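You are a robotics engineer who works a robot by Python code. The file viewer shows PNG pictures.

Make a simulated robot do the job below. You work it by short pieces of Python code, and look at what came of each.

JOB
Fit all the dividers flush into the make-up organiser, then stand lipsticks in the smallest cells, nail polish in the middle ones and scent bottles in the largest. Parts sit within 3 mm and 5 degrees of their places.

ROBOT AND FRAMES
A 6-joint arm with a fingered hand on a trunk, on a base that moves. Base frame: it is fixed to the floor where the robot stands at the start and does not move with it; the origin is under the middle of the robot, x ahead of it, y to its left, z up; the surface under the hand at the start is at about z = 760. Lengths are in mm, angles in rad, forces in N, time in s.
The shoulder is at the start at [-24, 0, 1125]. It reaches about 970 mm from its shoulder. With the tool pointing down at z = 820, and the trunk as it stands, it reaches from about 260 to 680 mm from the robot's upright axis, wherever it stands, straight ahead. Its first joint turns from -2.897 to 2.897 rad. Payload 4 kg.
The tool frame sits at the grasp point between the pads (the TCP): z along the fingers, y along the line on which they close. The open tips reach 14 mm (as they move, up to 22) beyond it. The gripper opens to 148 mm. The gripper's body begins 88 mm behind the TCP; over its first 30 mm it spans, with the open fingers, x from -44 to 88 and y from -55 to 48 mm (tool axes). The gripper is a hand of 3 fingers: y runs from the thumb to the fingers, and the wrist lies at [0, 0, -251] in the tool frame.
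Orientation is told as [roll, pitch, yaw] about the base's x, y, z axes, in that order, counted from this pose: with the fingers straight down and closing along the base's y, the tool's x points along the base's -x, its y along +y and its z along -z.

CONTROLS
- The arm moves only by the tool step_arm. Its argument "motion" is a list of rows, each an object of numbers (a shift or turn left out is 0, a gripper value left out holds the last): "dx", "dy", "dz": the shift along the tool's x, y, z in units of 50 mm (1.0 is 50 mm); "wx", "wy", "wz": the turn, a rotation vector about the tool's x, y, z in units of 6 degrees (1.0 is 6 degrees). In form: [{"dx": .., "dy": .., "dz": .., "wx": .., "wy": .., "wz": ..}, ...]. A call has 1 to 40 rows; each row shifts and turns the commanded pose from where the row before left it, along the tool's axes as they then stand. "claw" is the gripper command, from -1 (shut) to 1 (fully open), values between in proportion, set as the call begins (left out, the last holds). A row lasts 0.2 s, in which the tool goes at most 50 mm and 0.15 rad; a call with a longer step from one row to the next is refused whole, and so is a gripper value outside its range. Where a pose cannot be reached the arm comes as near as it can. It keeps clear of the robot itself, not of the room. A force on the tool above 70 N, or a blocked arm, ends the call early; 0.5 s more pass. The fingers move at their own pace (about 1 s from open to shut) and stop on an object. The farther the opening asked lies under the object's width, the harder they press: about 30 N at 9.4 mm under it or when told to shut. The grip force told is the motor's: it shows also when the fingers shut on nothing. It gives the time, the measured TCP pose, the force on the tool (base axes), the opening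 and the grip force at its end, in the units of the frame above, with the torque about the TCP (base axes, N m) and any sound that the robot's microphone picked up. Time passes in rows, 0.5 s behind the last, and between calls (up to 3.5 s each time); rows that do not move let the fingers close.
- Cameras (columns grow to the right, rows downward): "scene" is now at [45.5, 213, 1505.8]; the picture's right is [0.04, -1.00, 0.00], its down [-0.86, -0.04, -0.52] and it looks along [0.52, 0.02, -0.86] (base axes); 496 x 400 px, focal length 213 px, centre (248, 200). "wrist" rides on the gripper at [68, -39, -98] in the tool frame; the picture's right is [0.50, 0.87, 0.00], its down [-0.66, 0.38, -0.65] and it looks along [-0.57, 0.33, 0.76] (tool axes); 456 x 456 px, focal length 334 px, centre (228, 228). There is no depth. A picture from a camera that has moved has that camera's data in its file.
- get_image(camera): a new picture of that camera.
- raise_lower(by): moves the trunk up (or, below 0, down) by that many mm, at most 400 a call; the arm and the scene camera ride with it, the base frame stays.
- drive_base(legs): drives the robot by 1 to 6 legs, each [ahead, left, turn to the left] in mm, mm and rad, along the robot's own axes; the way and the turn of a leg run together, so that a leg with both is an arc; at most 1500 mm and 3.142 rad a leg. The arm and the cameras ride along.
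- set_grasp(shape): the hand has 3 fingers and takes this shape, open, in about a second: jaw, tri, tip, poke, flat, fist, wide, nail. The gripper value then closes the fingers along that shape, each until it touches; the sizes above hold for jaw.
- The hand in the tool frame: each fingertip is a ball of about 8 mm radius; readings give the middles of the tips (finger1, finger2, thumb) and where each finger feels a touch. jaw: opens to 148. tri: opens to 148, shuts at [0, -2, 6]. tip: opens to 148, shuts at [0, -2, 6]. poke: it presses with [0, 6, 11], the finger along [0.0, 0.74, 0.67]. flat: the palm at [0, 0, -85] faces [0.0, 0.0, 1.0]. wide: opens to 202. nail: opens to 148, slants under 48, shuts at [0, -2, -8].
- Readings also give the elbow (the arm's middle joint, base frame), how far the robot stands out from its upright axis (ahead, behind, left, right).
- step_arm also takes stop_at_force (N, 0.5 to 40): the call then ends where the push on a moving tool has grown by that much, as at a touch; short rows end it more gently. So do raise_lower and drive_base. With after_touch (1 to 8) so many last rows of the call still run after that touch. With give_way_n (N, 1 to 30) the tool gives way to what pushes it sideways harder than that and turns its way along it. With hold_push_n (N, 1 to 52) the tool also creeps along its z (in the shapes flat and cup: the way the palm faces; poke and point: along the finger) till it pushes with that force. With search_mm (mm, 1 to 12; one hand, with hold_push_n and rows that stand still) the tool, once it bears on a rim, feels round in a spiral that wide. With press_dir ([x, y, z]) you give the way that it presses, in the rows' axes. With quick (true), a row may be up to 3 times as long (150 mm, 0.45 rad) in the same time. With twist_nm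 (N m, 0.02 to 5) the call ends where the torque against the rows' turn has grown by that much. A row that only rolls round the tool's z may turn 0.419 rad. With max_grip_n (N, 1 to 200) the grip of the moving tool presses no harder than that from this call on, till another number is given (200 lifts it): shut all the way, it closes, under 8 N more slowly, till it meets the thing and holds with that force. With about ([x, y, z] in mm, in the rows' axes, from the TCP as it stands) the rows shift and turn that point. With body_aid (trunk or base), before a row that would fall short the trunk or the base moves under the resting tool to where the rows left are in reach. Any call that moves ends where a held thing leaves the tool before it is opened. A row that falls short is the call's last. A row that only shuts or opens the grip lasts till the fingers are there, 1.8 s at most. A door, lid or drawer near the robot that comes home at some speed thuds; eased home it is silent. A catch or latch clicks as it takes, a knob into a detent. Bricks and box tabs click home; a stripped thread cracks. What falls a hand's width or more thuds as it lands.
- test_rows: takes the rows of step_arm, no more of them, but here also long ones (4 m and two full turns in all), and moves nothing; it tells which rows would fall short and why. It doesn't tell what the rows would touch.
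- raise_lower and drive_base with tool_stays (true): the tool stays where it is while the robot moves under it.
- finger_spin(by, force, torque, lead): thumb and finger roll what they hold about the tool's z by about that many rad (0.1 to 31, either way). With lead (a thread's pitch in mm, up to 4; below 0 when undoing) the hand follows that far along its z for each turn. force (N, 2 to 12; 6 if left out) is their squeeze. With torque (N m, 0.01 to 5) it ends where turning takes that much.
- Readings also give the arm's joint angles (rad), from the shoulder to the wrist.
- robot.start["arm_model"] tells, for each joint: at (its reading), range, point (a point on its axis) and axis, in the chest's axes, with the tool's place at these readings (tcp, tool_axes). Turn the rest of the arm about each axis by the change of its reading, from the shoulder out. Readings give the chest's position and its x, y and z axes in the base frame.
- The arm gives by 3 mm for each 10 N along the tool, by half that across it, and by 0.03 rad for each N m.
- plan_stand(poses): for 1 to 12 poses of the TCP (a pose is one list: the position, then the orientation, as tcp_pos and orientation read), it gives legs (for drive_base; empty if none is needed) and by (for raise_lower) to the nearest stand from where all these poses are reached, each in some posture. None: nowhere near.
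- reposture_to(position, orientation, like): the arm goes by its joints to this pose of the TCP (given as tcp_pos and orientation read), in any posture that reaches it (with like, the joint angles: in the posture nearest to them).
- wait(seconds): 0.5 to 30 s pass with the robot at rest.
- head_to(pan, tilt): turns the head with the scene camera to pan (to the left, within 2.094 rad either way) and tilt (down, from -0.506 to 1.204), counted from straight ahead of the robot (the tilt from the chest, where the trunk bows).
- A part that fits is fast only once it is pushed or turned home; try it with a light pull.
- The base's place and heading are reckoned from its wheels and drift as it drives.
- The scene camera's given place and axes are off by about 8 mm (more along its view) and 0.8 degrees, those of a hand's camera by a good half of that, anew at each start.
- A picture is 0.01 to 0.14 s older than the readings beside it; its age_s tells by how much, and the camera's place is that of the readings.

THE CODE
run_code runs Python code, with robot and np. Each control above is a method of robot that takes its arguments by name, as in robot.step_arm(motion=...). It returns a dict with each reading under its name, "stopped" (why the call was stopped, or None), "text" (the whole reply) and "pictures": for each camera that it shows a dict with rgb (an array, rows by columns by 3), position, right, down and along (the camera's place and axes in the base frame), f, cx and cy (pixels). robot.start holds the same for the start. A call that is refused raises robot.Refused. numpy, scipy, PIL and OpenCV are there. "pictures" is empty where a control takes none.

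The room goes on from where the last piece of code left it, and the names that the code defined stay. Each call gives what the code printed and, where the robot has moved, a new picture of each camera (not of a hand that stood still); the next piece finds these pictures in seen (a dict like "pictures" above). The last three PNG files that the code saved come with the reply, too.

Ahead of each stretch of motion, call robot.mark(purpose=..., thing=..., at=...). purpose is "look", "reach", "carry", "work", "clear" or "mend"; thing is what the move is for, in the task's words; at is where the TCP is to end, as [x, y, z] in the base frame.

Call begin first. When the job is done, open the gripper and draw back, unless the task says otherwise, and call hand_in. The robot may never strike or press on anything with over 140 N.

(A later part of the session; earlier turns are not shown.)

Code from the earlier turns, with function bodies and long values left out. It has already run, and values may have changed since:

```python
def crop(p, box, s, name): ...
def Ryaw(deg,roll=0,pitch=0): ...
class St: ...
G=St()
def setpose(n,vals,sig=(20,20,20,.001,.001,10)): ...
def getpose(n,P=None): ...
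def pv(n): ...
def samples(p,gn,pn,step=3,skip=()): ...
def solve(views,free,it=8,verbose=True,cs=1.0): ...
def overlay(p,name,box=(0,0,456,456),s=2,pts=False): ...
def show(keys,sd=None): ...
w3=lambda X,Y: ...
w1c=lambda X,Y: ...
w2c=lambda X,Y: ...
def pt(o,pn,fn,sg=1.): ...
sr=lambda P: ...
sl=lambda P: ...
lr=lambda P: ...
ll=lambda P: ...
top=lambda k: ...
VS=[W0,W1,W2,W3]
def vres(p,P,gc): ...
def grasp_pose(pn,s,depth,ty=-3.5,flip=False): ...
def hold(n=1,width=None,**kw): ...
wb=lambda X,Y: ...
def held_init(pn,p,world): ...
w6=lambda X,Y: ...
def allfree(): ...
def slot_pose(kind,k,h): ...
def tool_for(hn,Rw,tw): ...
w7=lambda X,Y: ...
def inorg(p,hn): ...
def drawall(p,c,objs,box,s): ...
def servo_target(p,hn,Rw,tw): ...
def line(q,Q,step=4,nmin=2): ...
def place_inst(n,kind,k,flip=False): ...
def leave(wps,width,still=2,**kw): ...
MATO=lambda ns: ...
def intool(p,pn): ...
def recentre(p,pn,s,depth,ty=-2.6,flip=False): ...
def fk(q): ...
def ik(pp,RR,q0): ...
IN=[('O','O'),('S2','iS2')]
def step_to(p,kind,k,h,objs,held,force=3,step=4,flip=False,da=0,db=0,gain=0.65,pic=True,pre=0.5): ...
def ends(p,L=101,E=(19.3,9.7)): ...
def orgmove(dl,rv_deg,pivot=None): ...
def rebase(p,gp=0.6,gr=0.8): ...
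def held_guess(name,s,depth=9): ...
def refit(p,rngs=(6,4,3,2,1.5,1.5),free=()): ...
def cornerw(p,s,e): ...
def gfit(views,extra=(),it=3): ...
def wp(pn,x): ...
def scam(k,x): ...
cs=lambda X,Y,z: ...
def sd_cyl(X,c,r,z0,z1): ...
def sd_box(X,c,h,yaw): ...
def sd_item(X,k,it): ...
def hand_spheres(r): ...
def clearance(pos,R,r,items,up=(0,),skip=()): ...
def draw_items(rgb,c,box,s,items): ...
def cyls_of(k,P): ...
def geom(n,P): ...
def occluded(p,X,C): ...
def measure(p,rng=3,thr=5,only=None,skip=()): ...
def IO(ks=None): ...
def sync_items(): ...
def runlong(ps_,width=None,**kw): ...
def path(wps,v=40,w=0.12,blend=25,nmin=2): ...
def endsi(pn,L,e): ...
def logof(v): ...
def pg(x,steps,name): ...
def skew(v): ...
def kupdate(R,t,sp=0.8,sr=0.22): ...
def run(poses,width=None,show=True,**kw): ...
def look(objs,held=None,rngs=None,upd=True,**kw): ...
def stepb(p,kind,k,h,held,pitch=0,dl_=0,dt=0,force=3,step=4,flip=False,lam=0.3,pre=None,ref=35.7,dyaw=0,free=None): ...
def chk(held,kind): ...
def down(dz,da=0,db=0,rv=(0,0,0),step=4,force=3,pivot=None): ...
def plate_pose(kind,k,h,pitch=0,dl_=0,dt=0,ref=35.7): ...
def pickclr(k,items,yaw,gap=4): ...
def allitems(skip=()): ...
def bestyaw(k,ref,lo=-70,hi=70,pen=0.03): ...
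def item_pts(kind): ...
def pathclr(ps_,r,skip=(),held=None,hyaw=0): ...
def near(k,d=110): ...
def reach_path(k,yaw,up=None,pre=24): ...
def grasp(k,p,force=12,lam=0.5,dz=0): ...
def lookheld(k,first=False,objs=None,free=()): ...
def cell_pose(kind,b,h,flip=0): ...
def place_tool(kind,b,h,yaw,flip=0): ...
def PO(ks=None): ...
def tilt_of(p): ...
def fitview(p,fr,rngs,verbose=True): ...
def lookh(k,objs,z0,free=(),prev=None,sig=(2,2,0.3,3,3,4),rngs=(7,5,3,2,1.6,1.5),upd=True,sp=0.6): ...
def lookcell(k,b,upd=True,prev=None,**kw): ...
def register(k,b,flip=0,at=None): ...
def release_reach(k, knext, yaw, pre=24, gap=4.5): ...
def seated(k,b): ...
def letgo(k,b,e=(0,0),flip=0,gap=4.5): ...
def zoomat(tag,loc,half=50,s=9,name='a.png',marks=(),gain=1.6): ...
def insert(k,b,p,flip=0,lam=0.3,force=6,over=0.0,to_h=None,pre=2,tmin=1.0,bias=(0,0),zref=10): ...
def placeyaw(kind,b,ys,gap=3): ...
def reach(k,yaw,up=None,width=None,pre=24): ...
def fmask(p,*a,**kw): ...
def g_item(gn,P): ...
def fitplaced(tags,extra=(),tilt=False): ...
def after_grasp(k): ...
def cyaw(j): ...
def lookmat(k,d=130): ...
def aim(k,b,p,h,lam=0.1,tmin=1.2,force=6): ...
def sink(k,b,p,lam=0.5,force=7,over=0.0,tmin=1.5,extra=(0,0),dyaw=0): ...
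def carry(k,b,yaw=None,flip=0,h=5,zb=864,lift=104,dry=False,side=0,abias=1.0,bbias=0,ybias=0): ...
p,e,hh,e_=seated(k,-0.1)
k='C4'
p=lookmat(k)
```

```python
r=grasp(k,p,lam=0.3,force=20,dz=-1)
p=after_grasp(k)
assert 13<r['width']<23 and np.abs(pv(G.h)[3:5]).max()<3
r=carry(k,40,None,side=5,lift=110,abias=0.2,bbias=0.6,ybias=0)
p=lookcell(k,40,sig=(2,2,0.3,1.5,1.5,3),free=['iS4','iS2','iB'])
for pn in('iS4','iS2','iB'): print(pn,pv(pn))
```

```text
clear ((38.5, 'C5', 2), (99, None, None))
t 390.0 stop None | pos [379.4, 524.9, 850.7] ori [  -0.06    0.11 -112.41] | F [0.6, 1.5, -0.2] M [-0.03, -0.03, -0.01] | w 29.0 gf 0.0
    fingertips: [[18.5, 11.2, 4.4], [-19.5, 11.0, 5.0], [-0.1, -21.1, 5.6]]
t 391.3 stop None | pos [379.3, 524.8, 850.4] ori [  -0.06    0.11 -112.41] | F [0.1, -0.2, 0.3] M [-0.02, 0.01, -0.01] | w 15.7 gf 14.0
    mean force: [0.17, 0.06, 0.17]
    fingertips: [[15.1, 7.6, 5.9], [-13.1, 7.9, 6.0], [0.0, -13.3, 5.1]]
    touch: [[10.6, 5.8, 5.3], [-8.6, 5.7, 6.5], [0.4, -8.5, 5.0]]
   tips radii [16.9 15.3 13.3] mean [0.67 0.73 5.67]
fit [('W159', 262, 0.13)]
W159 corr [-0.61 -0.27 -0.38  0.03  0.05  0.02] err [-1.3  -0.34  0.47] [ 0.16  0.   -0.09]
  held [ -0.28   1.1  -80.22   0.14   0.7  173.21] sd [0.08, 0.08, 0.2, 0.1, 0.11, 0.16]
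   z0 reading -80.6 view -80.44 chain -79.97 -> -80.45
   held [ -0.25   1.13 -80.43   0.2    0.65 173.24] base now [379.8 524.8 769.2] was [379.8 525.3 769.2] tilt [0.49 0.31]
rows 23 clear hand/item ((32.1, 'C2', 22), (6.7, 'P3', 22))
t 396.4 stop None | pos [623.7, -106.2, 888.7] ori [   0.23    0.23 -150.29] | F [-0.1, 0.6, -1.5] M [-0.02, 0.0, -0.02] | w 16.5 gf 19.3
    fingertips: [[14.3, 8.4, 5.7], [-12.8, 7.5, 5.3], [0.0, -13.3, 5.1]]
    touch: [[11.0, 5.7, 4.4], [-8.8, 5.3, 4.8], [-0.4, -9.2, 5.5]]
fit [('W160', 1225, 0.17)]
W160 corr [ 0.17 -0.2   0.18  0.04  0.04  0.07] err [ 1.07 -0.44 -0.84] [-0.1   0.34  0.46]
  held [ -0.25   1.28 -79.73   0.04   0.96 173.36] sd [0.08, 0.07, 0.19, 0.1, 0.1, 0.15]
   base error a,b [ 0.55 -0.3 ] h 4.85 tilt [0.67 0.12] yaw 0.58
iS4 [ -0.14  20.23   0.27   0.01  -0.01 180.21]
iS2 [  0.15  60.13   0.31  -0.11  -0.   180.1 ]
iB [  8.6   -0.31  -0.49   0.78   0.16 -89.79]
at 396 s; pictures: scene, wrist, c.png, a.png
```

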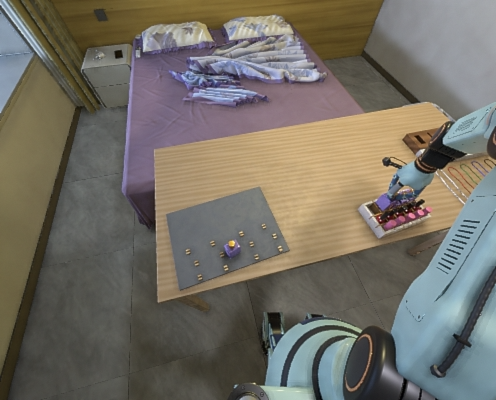

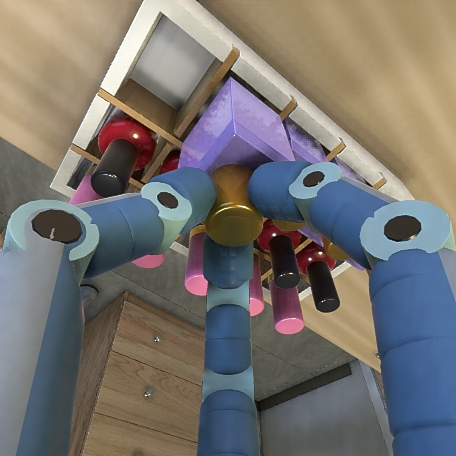

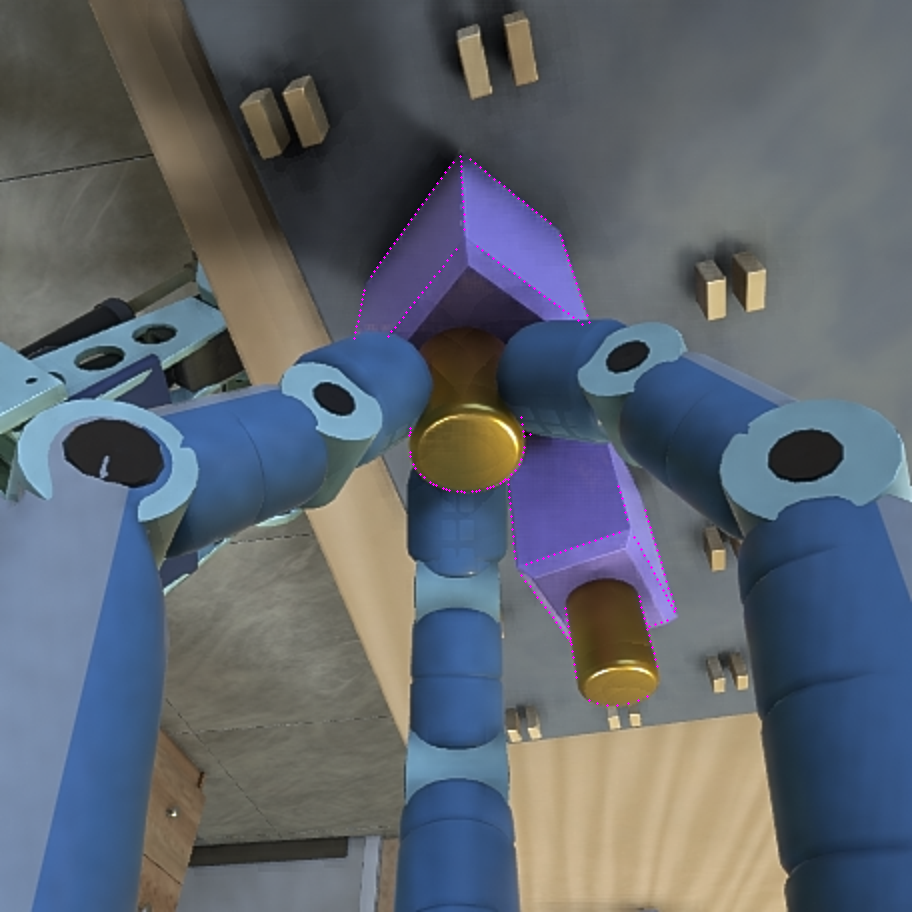

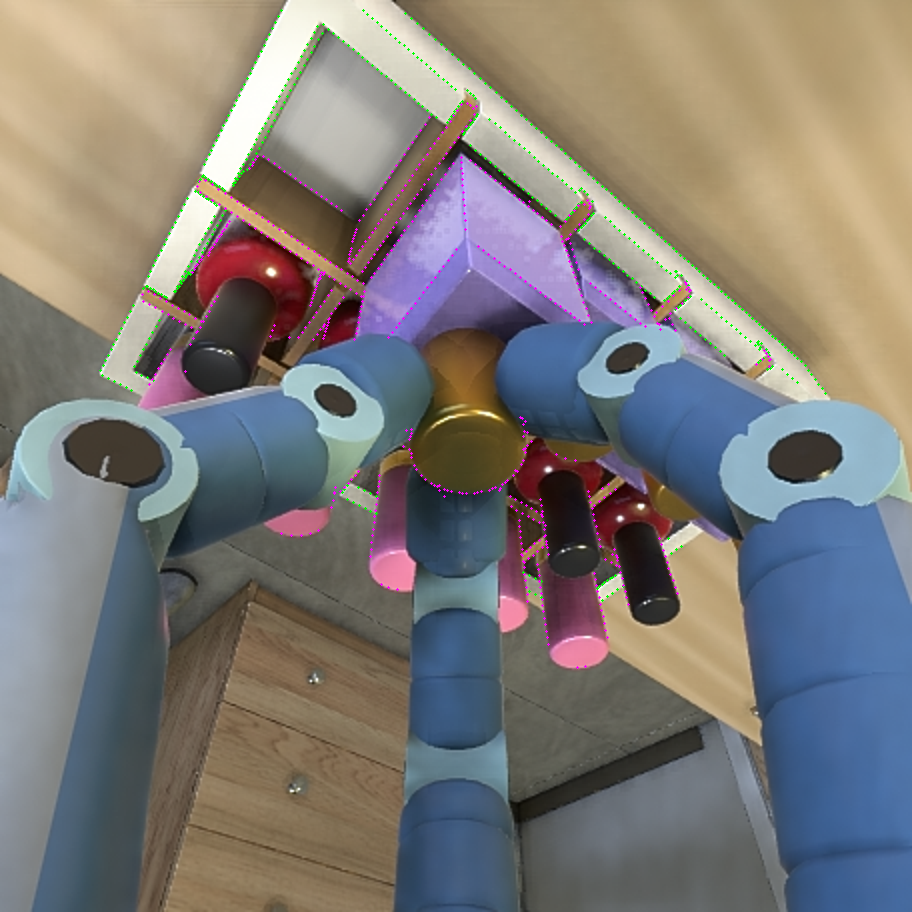

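```python
r=sink(k,40.1,p,lam=0.4,tmin=2.5,extra=(0.1,0.0))
p,e,hh,e_=seated(k,40.1)
if np.abs(e).max()<2.0 and hh<1.5:
    p=letgo(k,40.1,e,gap=4.0)
    k='C5'
    r=reach(k,cyaw(k),up=34)
    p=lookmat(k)
```

```text
resid [ 0.33 -0.48 -0.44] cmd delta org [ -0.24   0.12 -41.  ] rot [ 0.    0.   -0.58]
t 398.8 stop None | pos [623.8, -106.5, 849.5] ori [   0.23    0.29 -151.03] | F [-0.6, -0.3, -0.8] M [-0.01, 0.0, 0.05] | w 16.5 gf 20.0
    fingertips: [[14.3, 8.4, 5.7], [-12.8, 7.5, 5.3], [0.0, -13.3, 5.1]]
    touch: [[11.2, 6.0, 4.3], [-7.8, 6.1, 5.1], [-0.3, -10.0, 5.5]]
   F org [-0.67 -0.05 -0.8 ]
   seated? err a,b [-0.05  0.34] over floor 0.87 eul [-0.04  0.71 -0.28]
t 399.8 stop None | pos [623.9, -106.5, 849.0] ori [   0.23    0.29 -151.03] | F [0.2, -0.2, 0.0] M [0.02, 0.0, 0.01] | w 30.1 gf 0.0
    mean force: [-0.14, -0.16, 0.13]
    fingertips: [[20.5, 12.2, 5.3], [-20.1, 11.1, 5.3], [0.3, -22.0, 5.2]]
   stands at err [0.29 0.04] yaw 0.27
C5 yaw -44.34454032316981 rows 21 clear ((2.7, 'C4', 0), (99, None, None))
t 404.4 stop None | pos [430.8, 453.6, 873.7] ori [ -0.17  -0.06 -44.4 ] | F [-0.4, -0.6, -0.4] M [0.01, -0.02, 0.0] | w 30.6 gf 0.0
    fingertips: [[20.5, 12.2, 5.3], [-20.1, 11.1, 5.3], [0.3, -22.0, 5.2]]
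fit [('W163', 181, 0.13)]
W163 view corr [ 0.2  -0.21  0.   -0.06  0.06  0.  ]
   err [-0.37  0.12 -0.79] [-0.26  0.09 -0.05]
   C5 [430.2 453.6 769.2 126. ] moved [-0.4  0.5]
target in tool (array([  0.51,   0.65, 104.21]), np.float64(9.65446892512094))
at 404 s; pictures: scene, wrist, b.png, a.png
```

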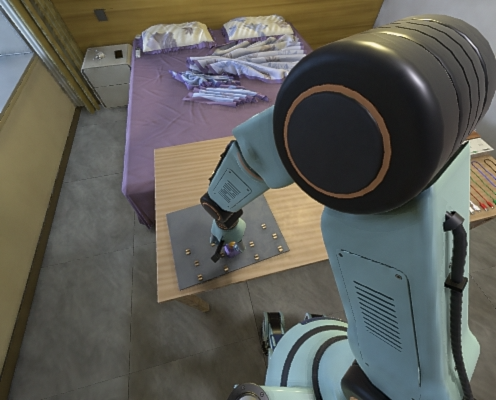

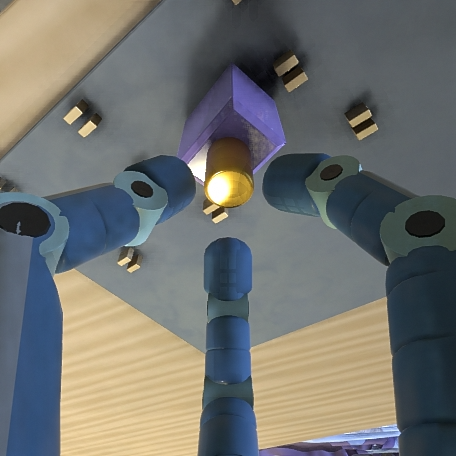

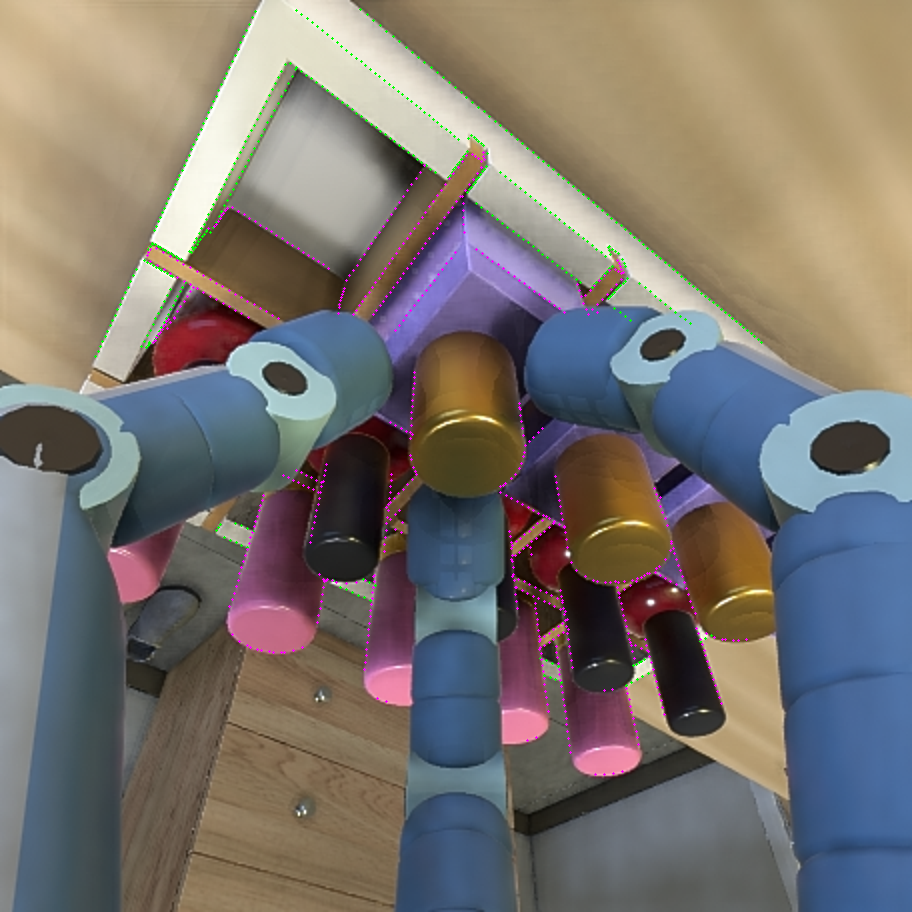

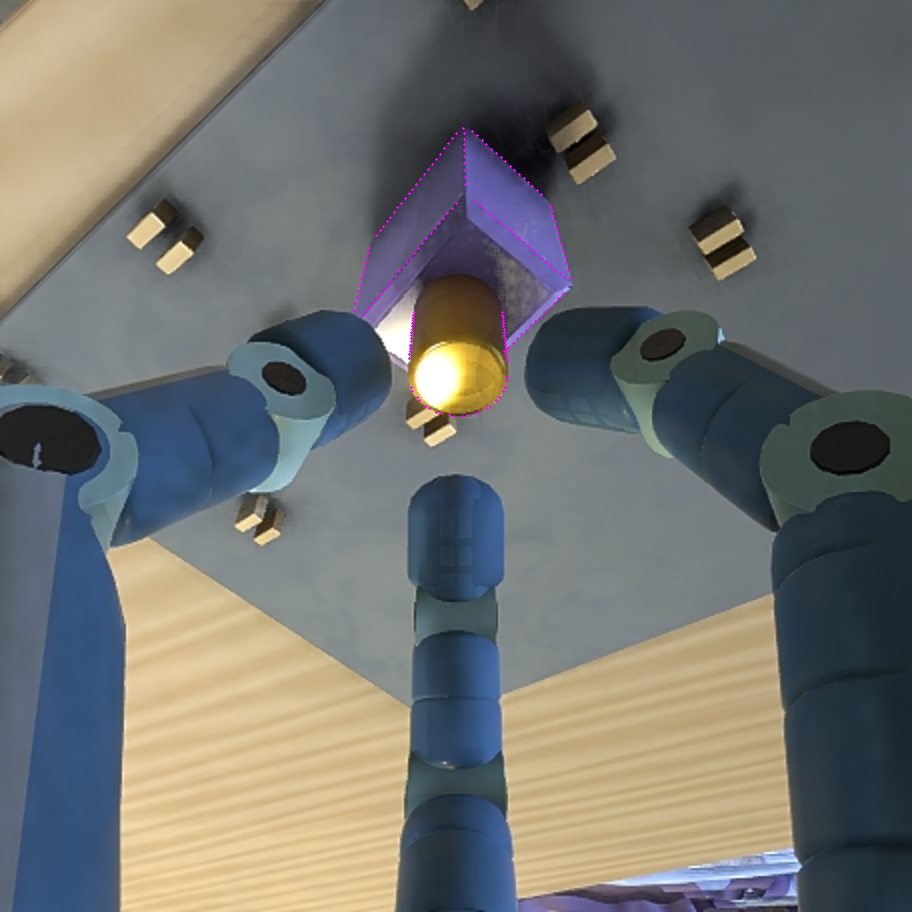

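```python
r=grasp(k,p,lam=0.3,force=20,dz=-1)
p=after_grasp(k)
assert 13<r['width']<23 and np.abs(pv(G.h)[3:5]).max()<3
r=carry(k,80.05,None,side=5,lift=80,abias=0.2,bbias=0.7,ybias=-0.2)
p=lookcell(k,80.05,sig=(2,2,0.3,1.5,1.5,3),free=['iS2','iB'])
for pn in('iS2','iB'): print(pn,pv(pn))
```

```text
clear ((99, None, None), (99, None, None))
t 405.4 stop None | pos [429.0, 453.4, 848.6] ori [ -0.17  -0.06 -44.4 ] | F [0.3, -1.6, 0.1] M [0.02, 0.0, -0.02] | w 30.6 gf 0.1
    fingertips: [[20.5, 12.2, 5.3], [-20.1, 11.1, 5.3], [0.3, -22.0, 5.2]]
t 406.7 stop None | pos [428.9, 453.3, 848.4] ori [ -0.17  -0.06 -44.4 ] | F [-0.3, -0.5, -0.6] M [-0.02, 0.01, 0.0] | w 18.6 gf 15.2
    mean force: [0.09, -0.07, 0.11]
    fingertips: [[12.1, 6.6, 5.9], [-14.6, 7.8, 5.2], [0.7, -15.3, 4.7]]
    touch: [[8.1, 5.3, 5.2], [-10.1, 4.8, 4.9], [-0.3, -10.1, 4.6]]
   tips radii [13.78 16.55 15.32] mean [-0.6  -0.3   5.27]
fit [('W164', 148, 0.13)]
W164 corr [ 0.  0.  0. -0. -0. -0.] err [-1.42  0.09 -1.14] [-0.13  0.02 -0.04]
  held [  0.38   0.02 -78.69   0.1   -0.7  168.19] sd [0.09, 0.1, 0.18, 0.12, 0.11, 0.16]
   z0 reading -78.6 view -78.96 chain -80.1 -> -79.05
   held [  0.43   0.05 -79.04   0.2   -0.82 168.2 ] base now [429.2 453.2 769.1] was [430.2 453.6 769.2] tilt [ 0.64 -0.44]
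rows 23 clear hand/item ((29.2, 'C4', 22), (6.9, 'C4', 21))
t 411.7 stop None | pos [610.3, -67.6, 888.3] ori [  -0.06   -0.86 -145.82] | F [0.3, 0.7, -1.0] M [0.01, -0.01, 0.01] | w 17.2 gf 20.2
    fingertips: [[12.1, 6.6, 5.9], [-13.7, 7.8, 5.1], [0.7, -15.3, 4.7]]
    touch: [[8.3, 5.1, 5.8], [-11.2, 6.0, 4.5], [0.2, -9.5, 5.3]]
fit [('W165', 871, 0.19)]
W165 corr [ 0.17 -0.04  1.   -0.09  0.13  0.09] err [-0.1   0.52  0.48] [-0.01  0.21  0.1 ]
  held [  0.33   0.6  -78.58   0.11  -0.68 168.4 ] sd [0.08, 0.07, 0.19, 0.1, 0.1, 0.15]
   base error a,b [0.25 0.8 ] h 5.95 tilt [0.34 0.01] yaw 0.11
iS2 [  0.11  60.15   0.25  -0.16  -0.   180.28]
iB [  8.46   0.3   -0.53   0.91   0.13 -89.74]
at 412 s; pictures: scene, wrist, c.png, a.png
```

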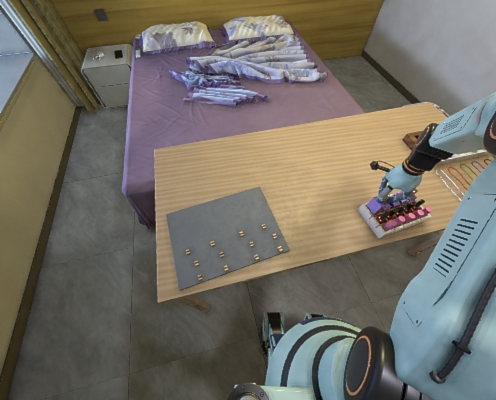

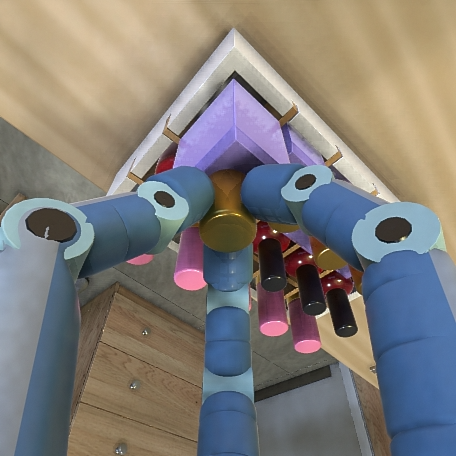

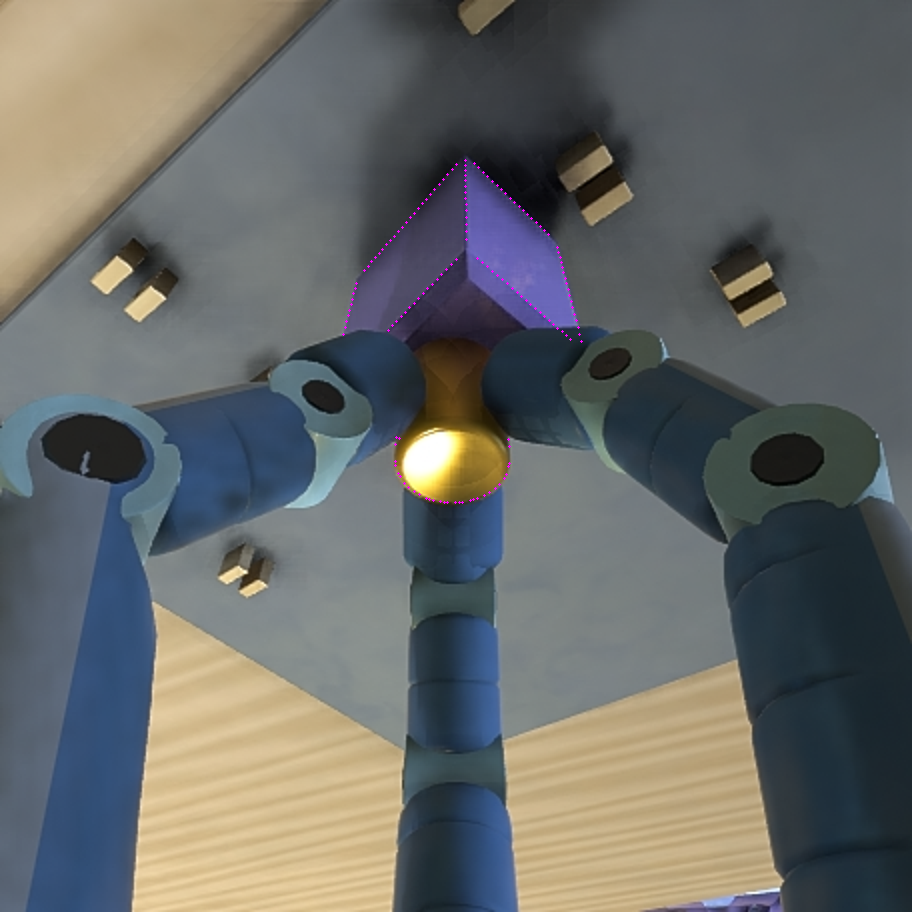

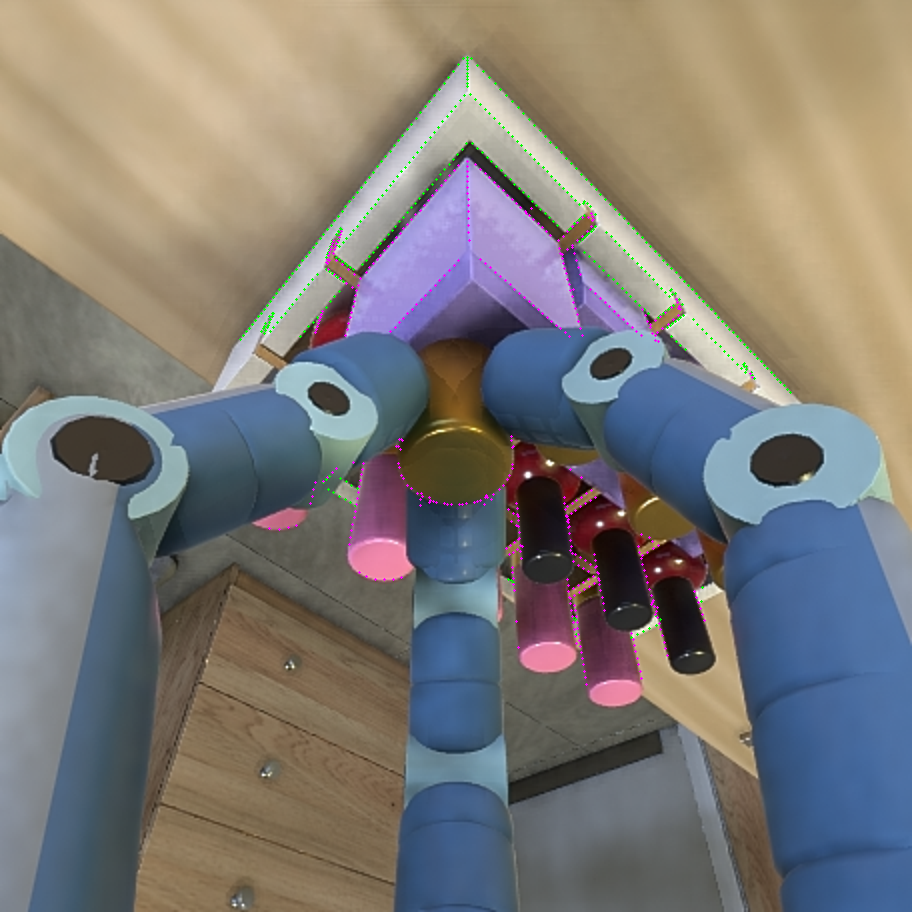

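```python
r=sink(k,80.1,p,lam=0.6,tmin=2.5,extra=(0.1,-0.1))
p,e,hh,e_=seated(k,80.1)
if np.abs(e).max()<2.0 and hh<1.5:
    p=letgo(k,80.1,e,gap=4.0)
```

```text
resid [0.04 0.31 0.27] cmd delta org [ -0.13  -0.73 -41.72] rot [0. 0. 0.]
t 413.9 stop None | pos [612.3, -68.9, 848.4] ori [   0.     -0.69 -145.82] | F [-0.3, 0.9, 0.0] M [-0.01, -0.03, 0.02] | w 17.6 gf 20.0
    fingertips: [[12.1, 6.6, 5.9], [-13.7, 7.8, 5.1], [0.7, -15.3, 4.7]]
    touch: [[7.7, 4.5, 4.2], [-10.1, 6.3, 5.4], [0.0, -9.8, 6.1]]
   F org [0.07 0.95 0.  ]
   seated? err a,b [ 1.74 -0.62] over floor 0.28 eul [0.   0.23 0.08]
t 415.2 stop None | pos [611.7, -69.0, 847.8] ori [   0.     -0.69 -145.82] | F [-0.6, 0.2, -0.4] M [0.01, -0.05, 0.02] | w 29.8 gf 0.0
    mean force: [-0.27, 0.33, 0.69]
    fingertips: [[19.1, 11.2, 6.4], [-19.0, 11.3, 5.7], [0.3, -21.9, 5.2]]
   stands at err [ 1.52 -0.49] yaw 0.24
at 415 s; pictures: scene, wrist, a.png, b.png
```

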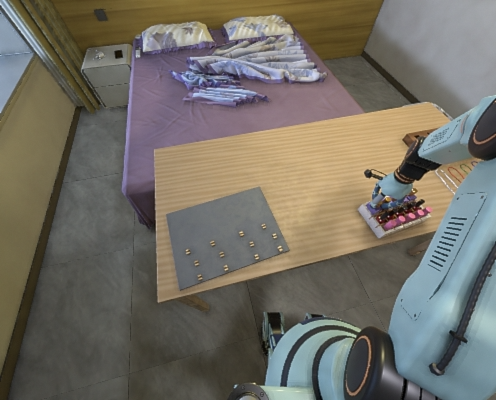

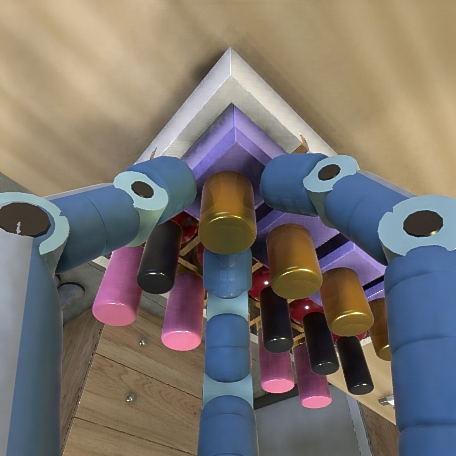

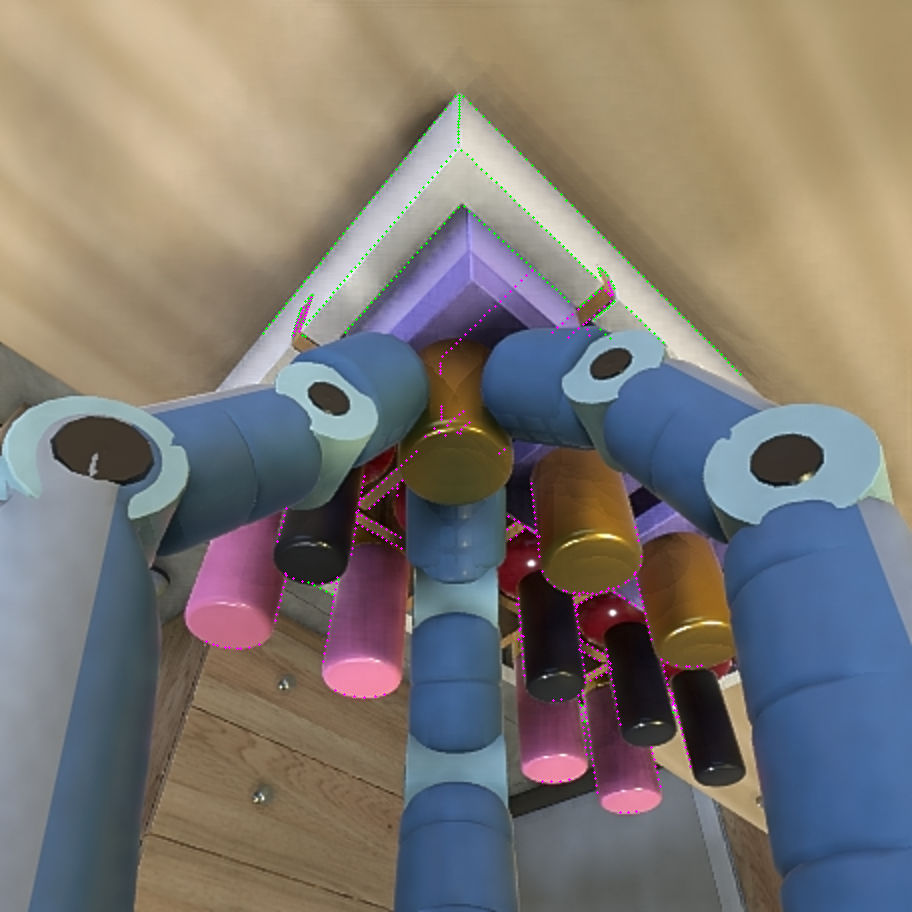

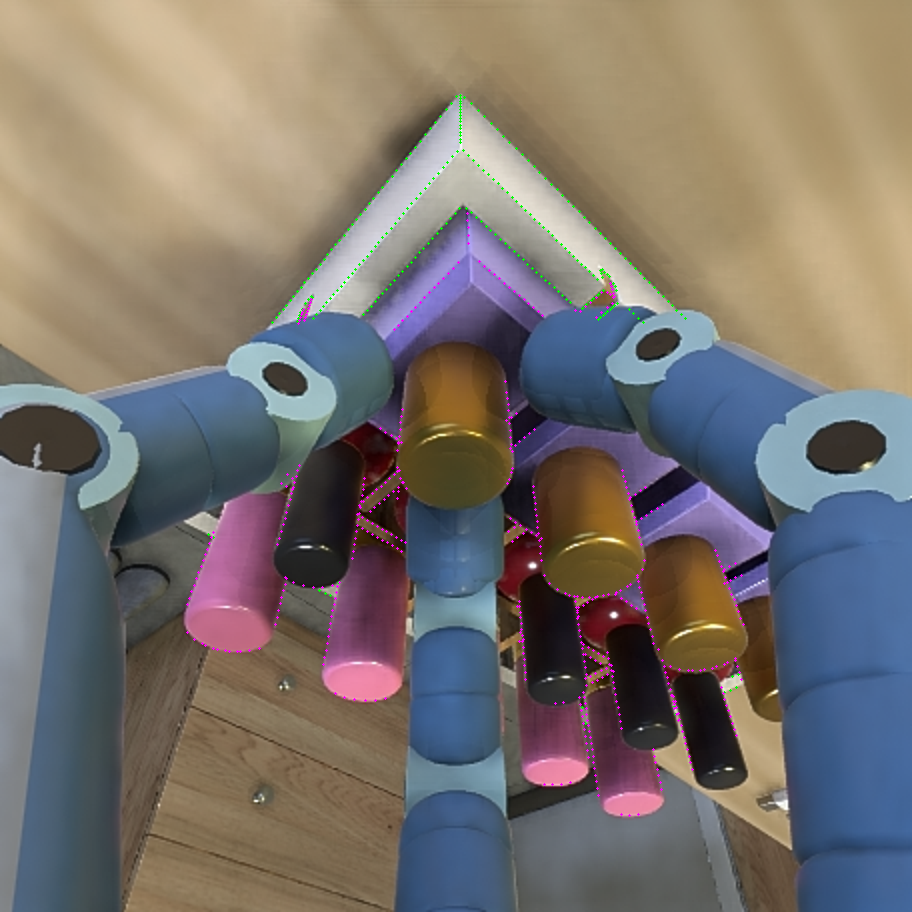

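```python
Ro,to=getpose('O'); end=G.p+[0,0,140]+Ro@np.array([5,-25,0])
robot.mark(purpose='clear',thing='make-up organiser',at=[float(x) for x in end])
ps_=path([(G.p+[0,0,60],None),(end,Ryaw(-146))],v=28,blend=18)
i=next(j for j,(a,b) in enumerate(ps_) if a[2]-G.p[2]>45)+1
print(len(ps_),i,pathclr(ps_[:i],23))
r=run(ps_[:i]); 
if not r['stopped']: r=run(ps_[i:],148)
for gn,pn in IN[1:]: setpose(pn,pv(pn),(0.7,0.7,1.0,0.6,0.4,0.3))
p=look(IN+PO(),None,free=[pn for gn,pn in IN[1:]],sp=1.5); overlay(p,'a.png')
for gn,pn in IN[1:]: print(gn,pv(pn))
```

```text
9 4 ((2.9, 'C5', 0), (99, None, None))
t 416.4 stop None | pos [610.1, -73.2, 911.1] ori [   0.06   -0.69 -145.82] | F [-0.2, 0.8, -0.2] M [-0.02, 0.02, -0.03] | w 28.2 gf 0.0
    fingertips: [[19.1, 11.2, 6.4], [-19.0, 11.3, 5.7], [0.0, -23.1, 5.8]]
t 417.9 stop None | pos [625.8, -91.8, 987.5] ori [  -0.11   -0.06 -145.76] | F [0.0, 1.0, 0.2] M [0.0, 0.01, 0.0] | w 147.2 gf 0.1
    fingertips: [[71.1, 41.0, 5.8], [-70.8, 40.1, 6.6], [-0.2, -82.0, 6.7]]
fit [('W168', 1640, 0.18)]
W168 view corr [ 0.33  0.27 -0.75  0.04  0.04  0.05]
   err [-0.18 -1.56 -0.34] [0.09 0.19 0.26]
S2 [  0.47  60.25   0.38  -0.24  -0.03 180.1 ]
A [-30.79   0.52  -0.12   0.06  -0.02  90.03]
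S3 [  0.36 -59.68   0.26   0.84   0.09 180.05]
S4 [  0.42  20.13   0.26  -0.07   0.14 179.95]
B [  8.21   0.26  -0.31   0.88  -0.07 -90.12]
S1 [  0.29 -19.97  -0.1   -0.06   0.05 180.01]
at 418 s; pictures: scene, wrist, a.png
```

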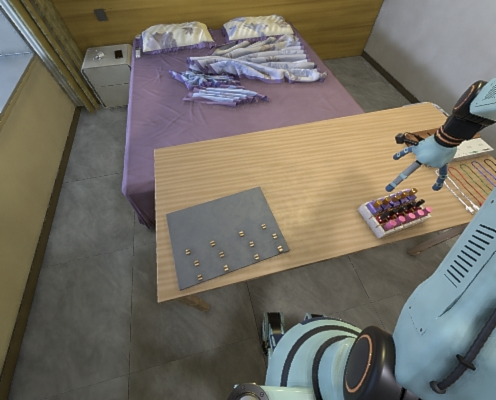

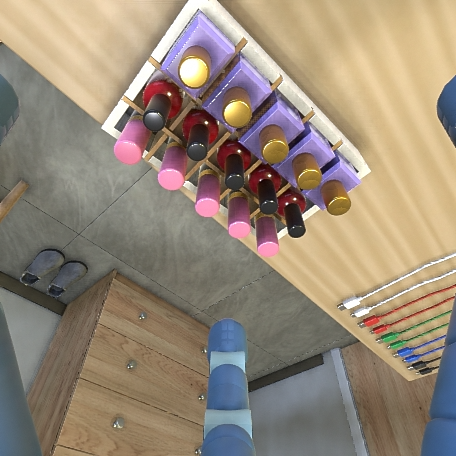

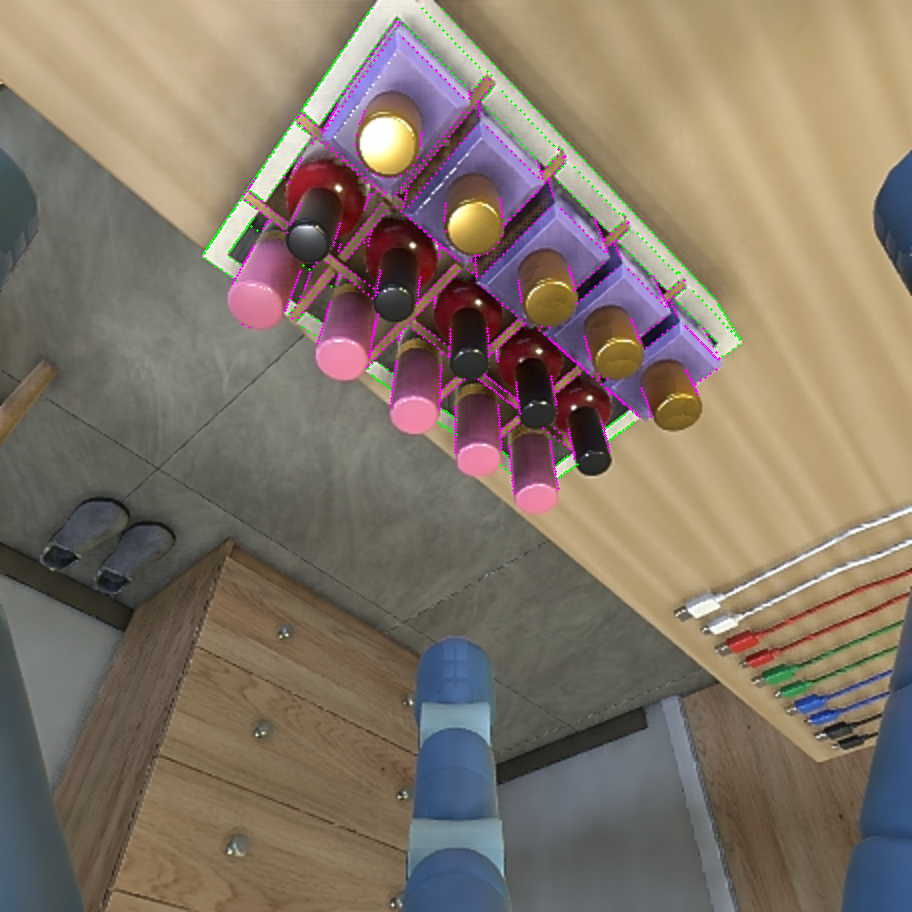

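```python
last=[v['tag'] for v in VS if v['tag'] in('W115','W140','W157','W162','W167','W168')]
fitplaced(last)
print('with tilt free'); fitplaced(last,tilt=True)
crop(VS[-1],(90,0,390,270),3,'b.png')
```

```text
fit [('W115', 938, 0.18), ('W140', 1195, 0.21), ('W157', 1177, 0.25), ('W162', 1152, 0.25), ('W167', 775, 0.32), ('W168', 1636, 0.17)]
L4 -80 err [-1.75  0.4 ] sd 0.17 0.24 [-0. -0.  0.]
L5 -40 err [-2.11 -0.15] sd 0.13 0.15 [ 0. -0.  0.]
L1 0 err [-1.88 -0.32] sd 0.09 0.08 [-0. -0. -0.]
L3 40 err [0.5  0.91] sd 0.08 0.07 [ 0. -0. -0.]
L2 80 err [-1.98  0.49] sd 0.08 0.06 [ 0. -0. -0.]
P5 -80 err [-0.98 -0.84] sd 0.15 0.25 [ 0.  0. -0.]
P4 -40 err [ 1.02 -0.99] sd 0.15 0.22 [0. 0. 0.]
P2 0 err [0.86 0.45] sd 0.11 0.12 [ 0.  0. -0.]
P3 40 err [0.75 1.1 ] sd 0.1 0.08 [ 0. -0. -0.]
P1 80 err [-0.34  0.09] sd 0.09 0.06 [0. 0. 0.]
C1 -80 err [-0.3  0.2] sd 0.11 0.19 [0.  0.  1.6]
C3 -40 err [-0.45  0.07] sd 0.09 0.12 [ 0.   0.  -0.6]
C2 0 err [-1.91 -1.01] sd 0.07 0.09 [ 0.  0. -0.]
C4 40 err [0.21 0.19] sd 0.07 0.08 [0.  0.  0.1]
C5 80 err [ 1.46 -0.44] sd 0.08 0.07 [-0.   0.   0.1]
{}
with tilt free
fit [('W115', 939, 0.18), ('W140', 1194, 0.21), ('W157', 1178, 0.24), ('W162', 1148, 0.25), ('W167', 776, 0.3), ('W168', 1636, 0.17)]
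L4 -80 err [-1.16  0.8 ] sd 0.58 0.84 [ 0.6 -0.7  0. ]
L5 -40 err [-2.06 -0.61] sd 0.57 0.68 [-0.4 -0.1  0. ]
L1 0 err [-1.83 -0.53] sd 0.4 0.36 [-0.2 -0.1 -0. ]
L3 40 err [0.41 1.04] sd 0.31 0.22 [ 0.2  0.1 -0. ]
L2 80 err [-1.79  0.53] sd 0.32 0.15 [ 0.1 -0.2 -0. ]
P5 -80 err [-1.6  -1.85] sd 0.45 0.9 [-0.9  0.6 -0. ]
P4 -40 err [-0.33 -1.11] sd 0.49 0.61 [0. 1. 0.]
P2 0 err [ 0.87 -0.67] sd 0.53 0.58 [-1. -0. -0.]
P3 40 err [0.45 1.3 ] sd 0.44 0.17 [ 0.2  0.4 -0. ]
P1 80 err [-0.49  0.06] sd 0.17 0.11 [-0.1  0.2  0. ]
C1 -80 err [-0.39  1.11] sd 0.31 0.78 [ 0.9 -0.   2.2]
C3 -40 err [-0.43  0.12] sd 0.22 0.59 [ 0.   0.  -0.6]
C2 0 err [-2.13 -1.25] sd 0.2 0.36 [-0.3  0.3  0. ]
C4 40 err [-0.13  0.24] sd 0.24 0.3 [ 0.   0.4 -0. ]
C5 80 err [ 1.   -0.61] sd 0.29 0.12 [-0.2  0.5  0. ]
{}
at 418 s; pictures: b.png
```

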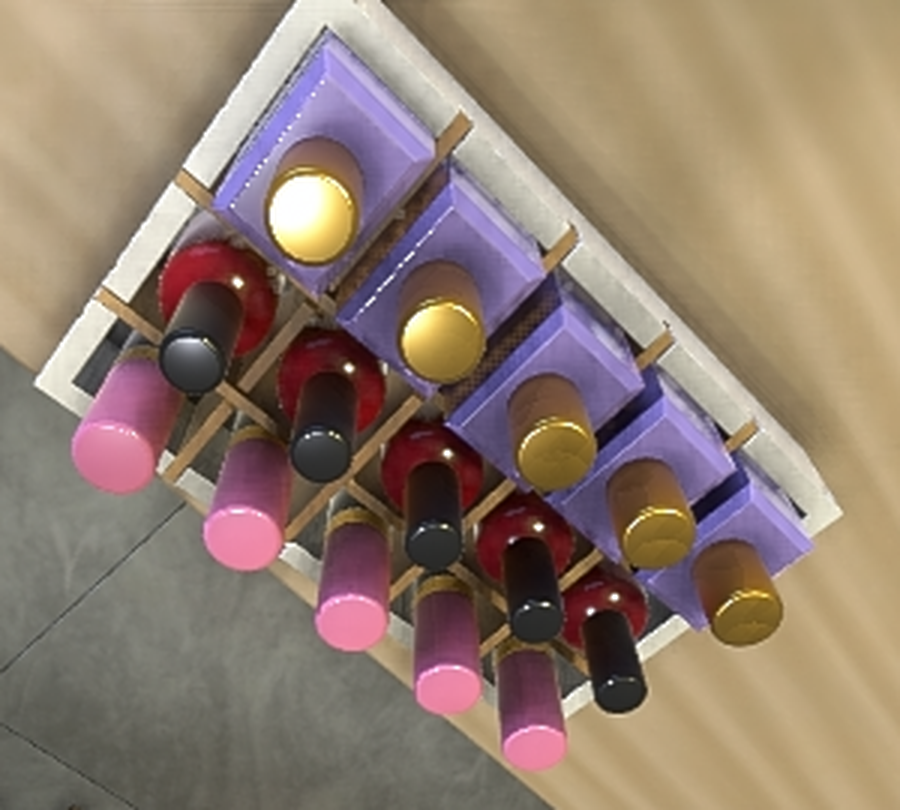

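Request:
hand_in()

```text
Handed in.
```

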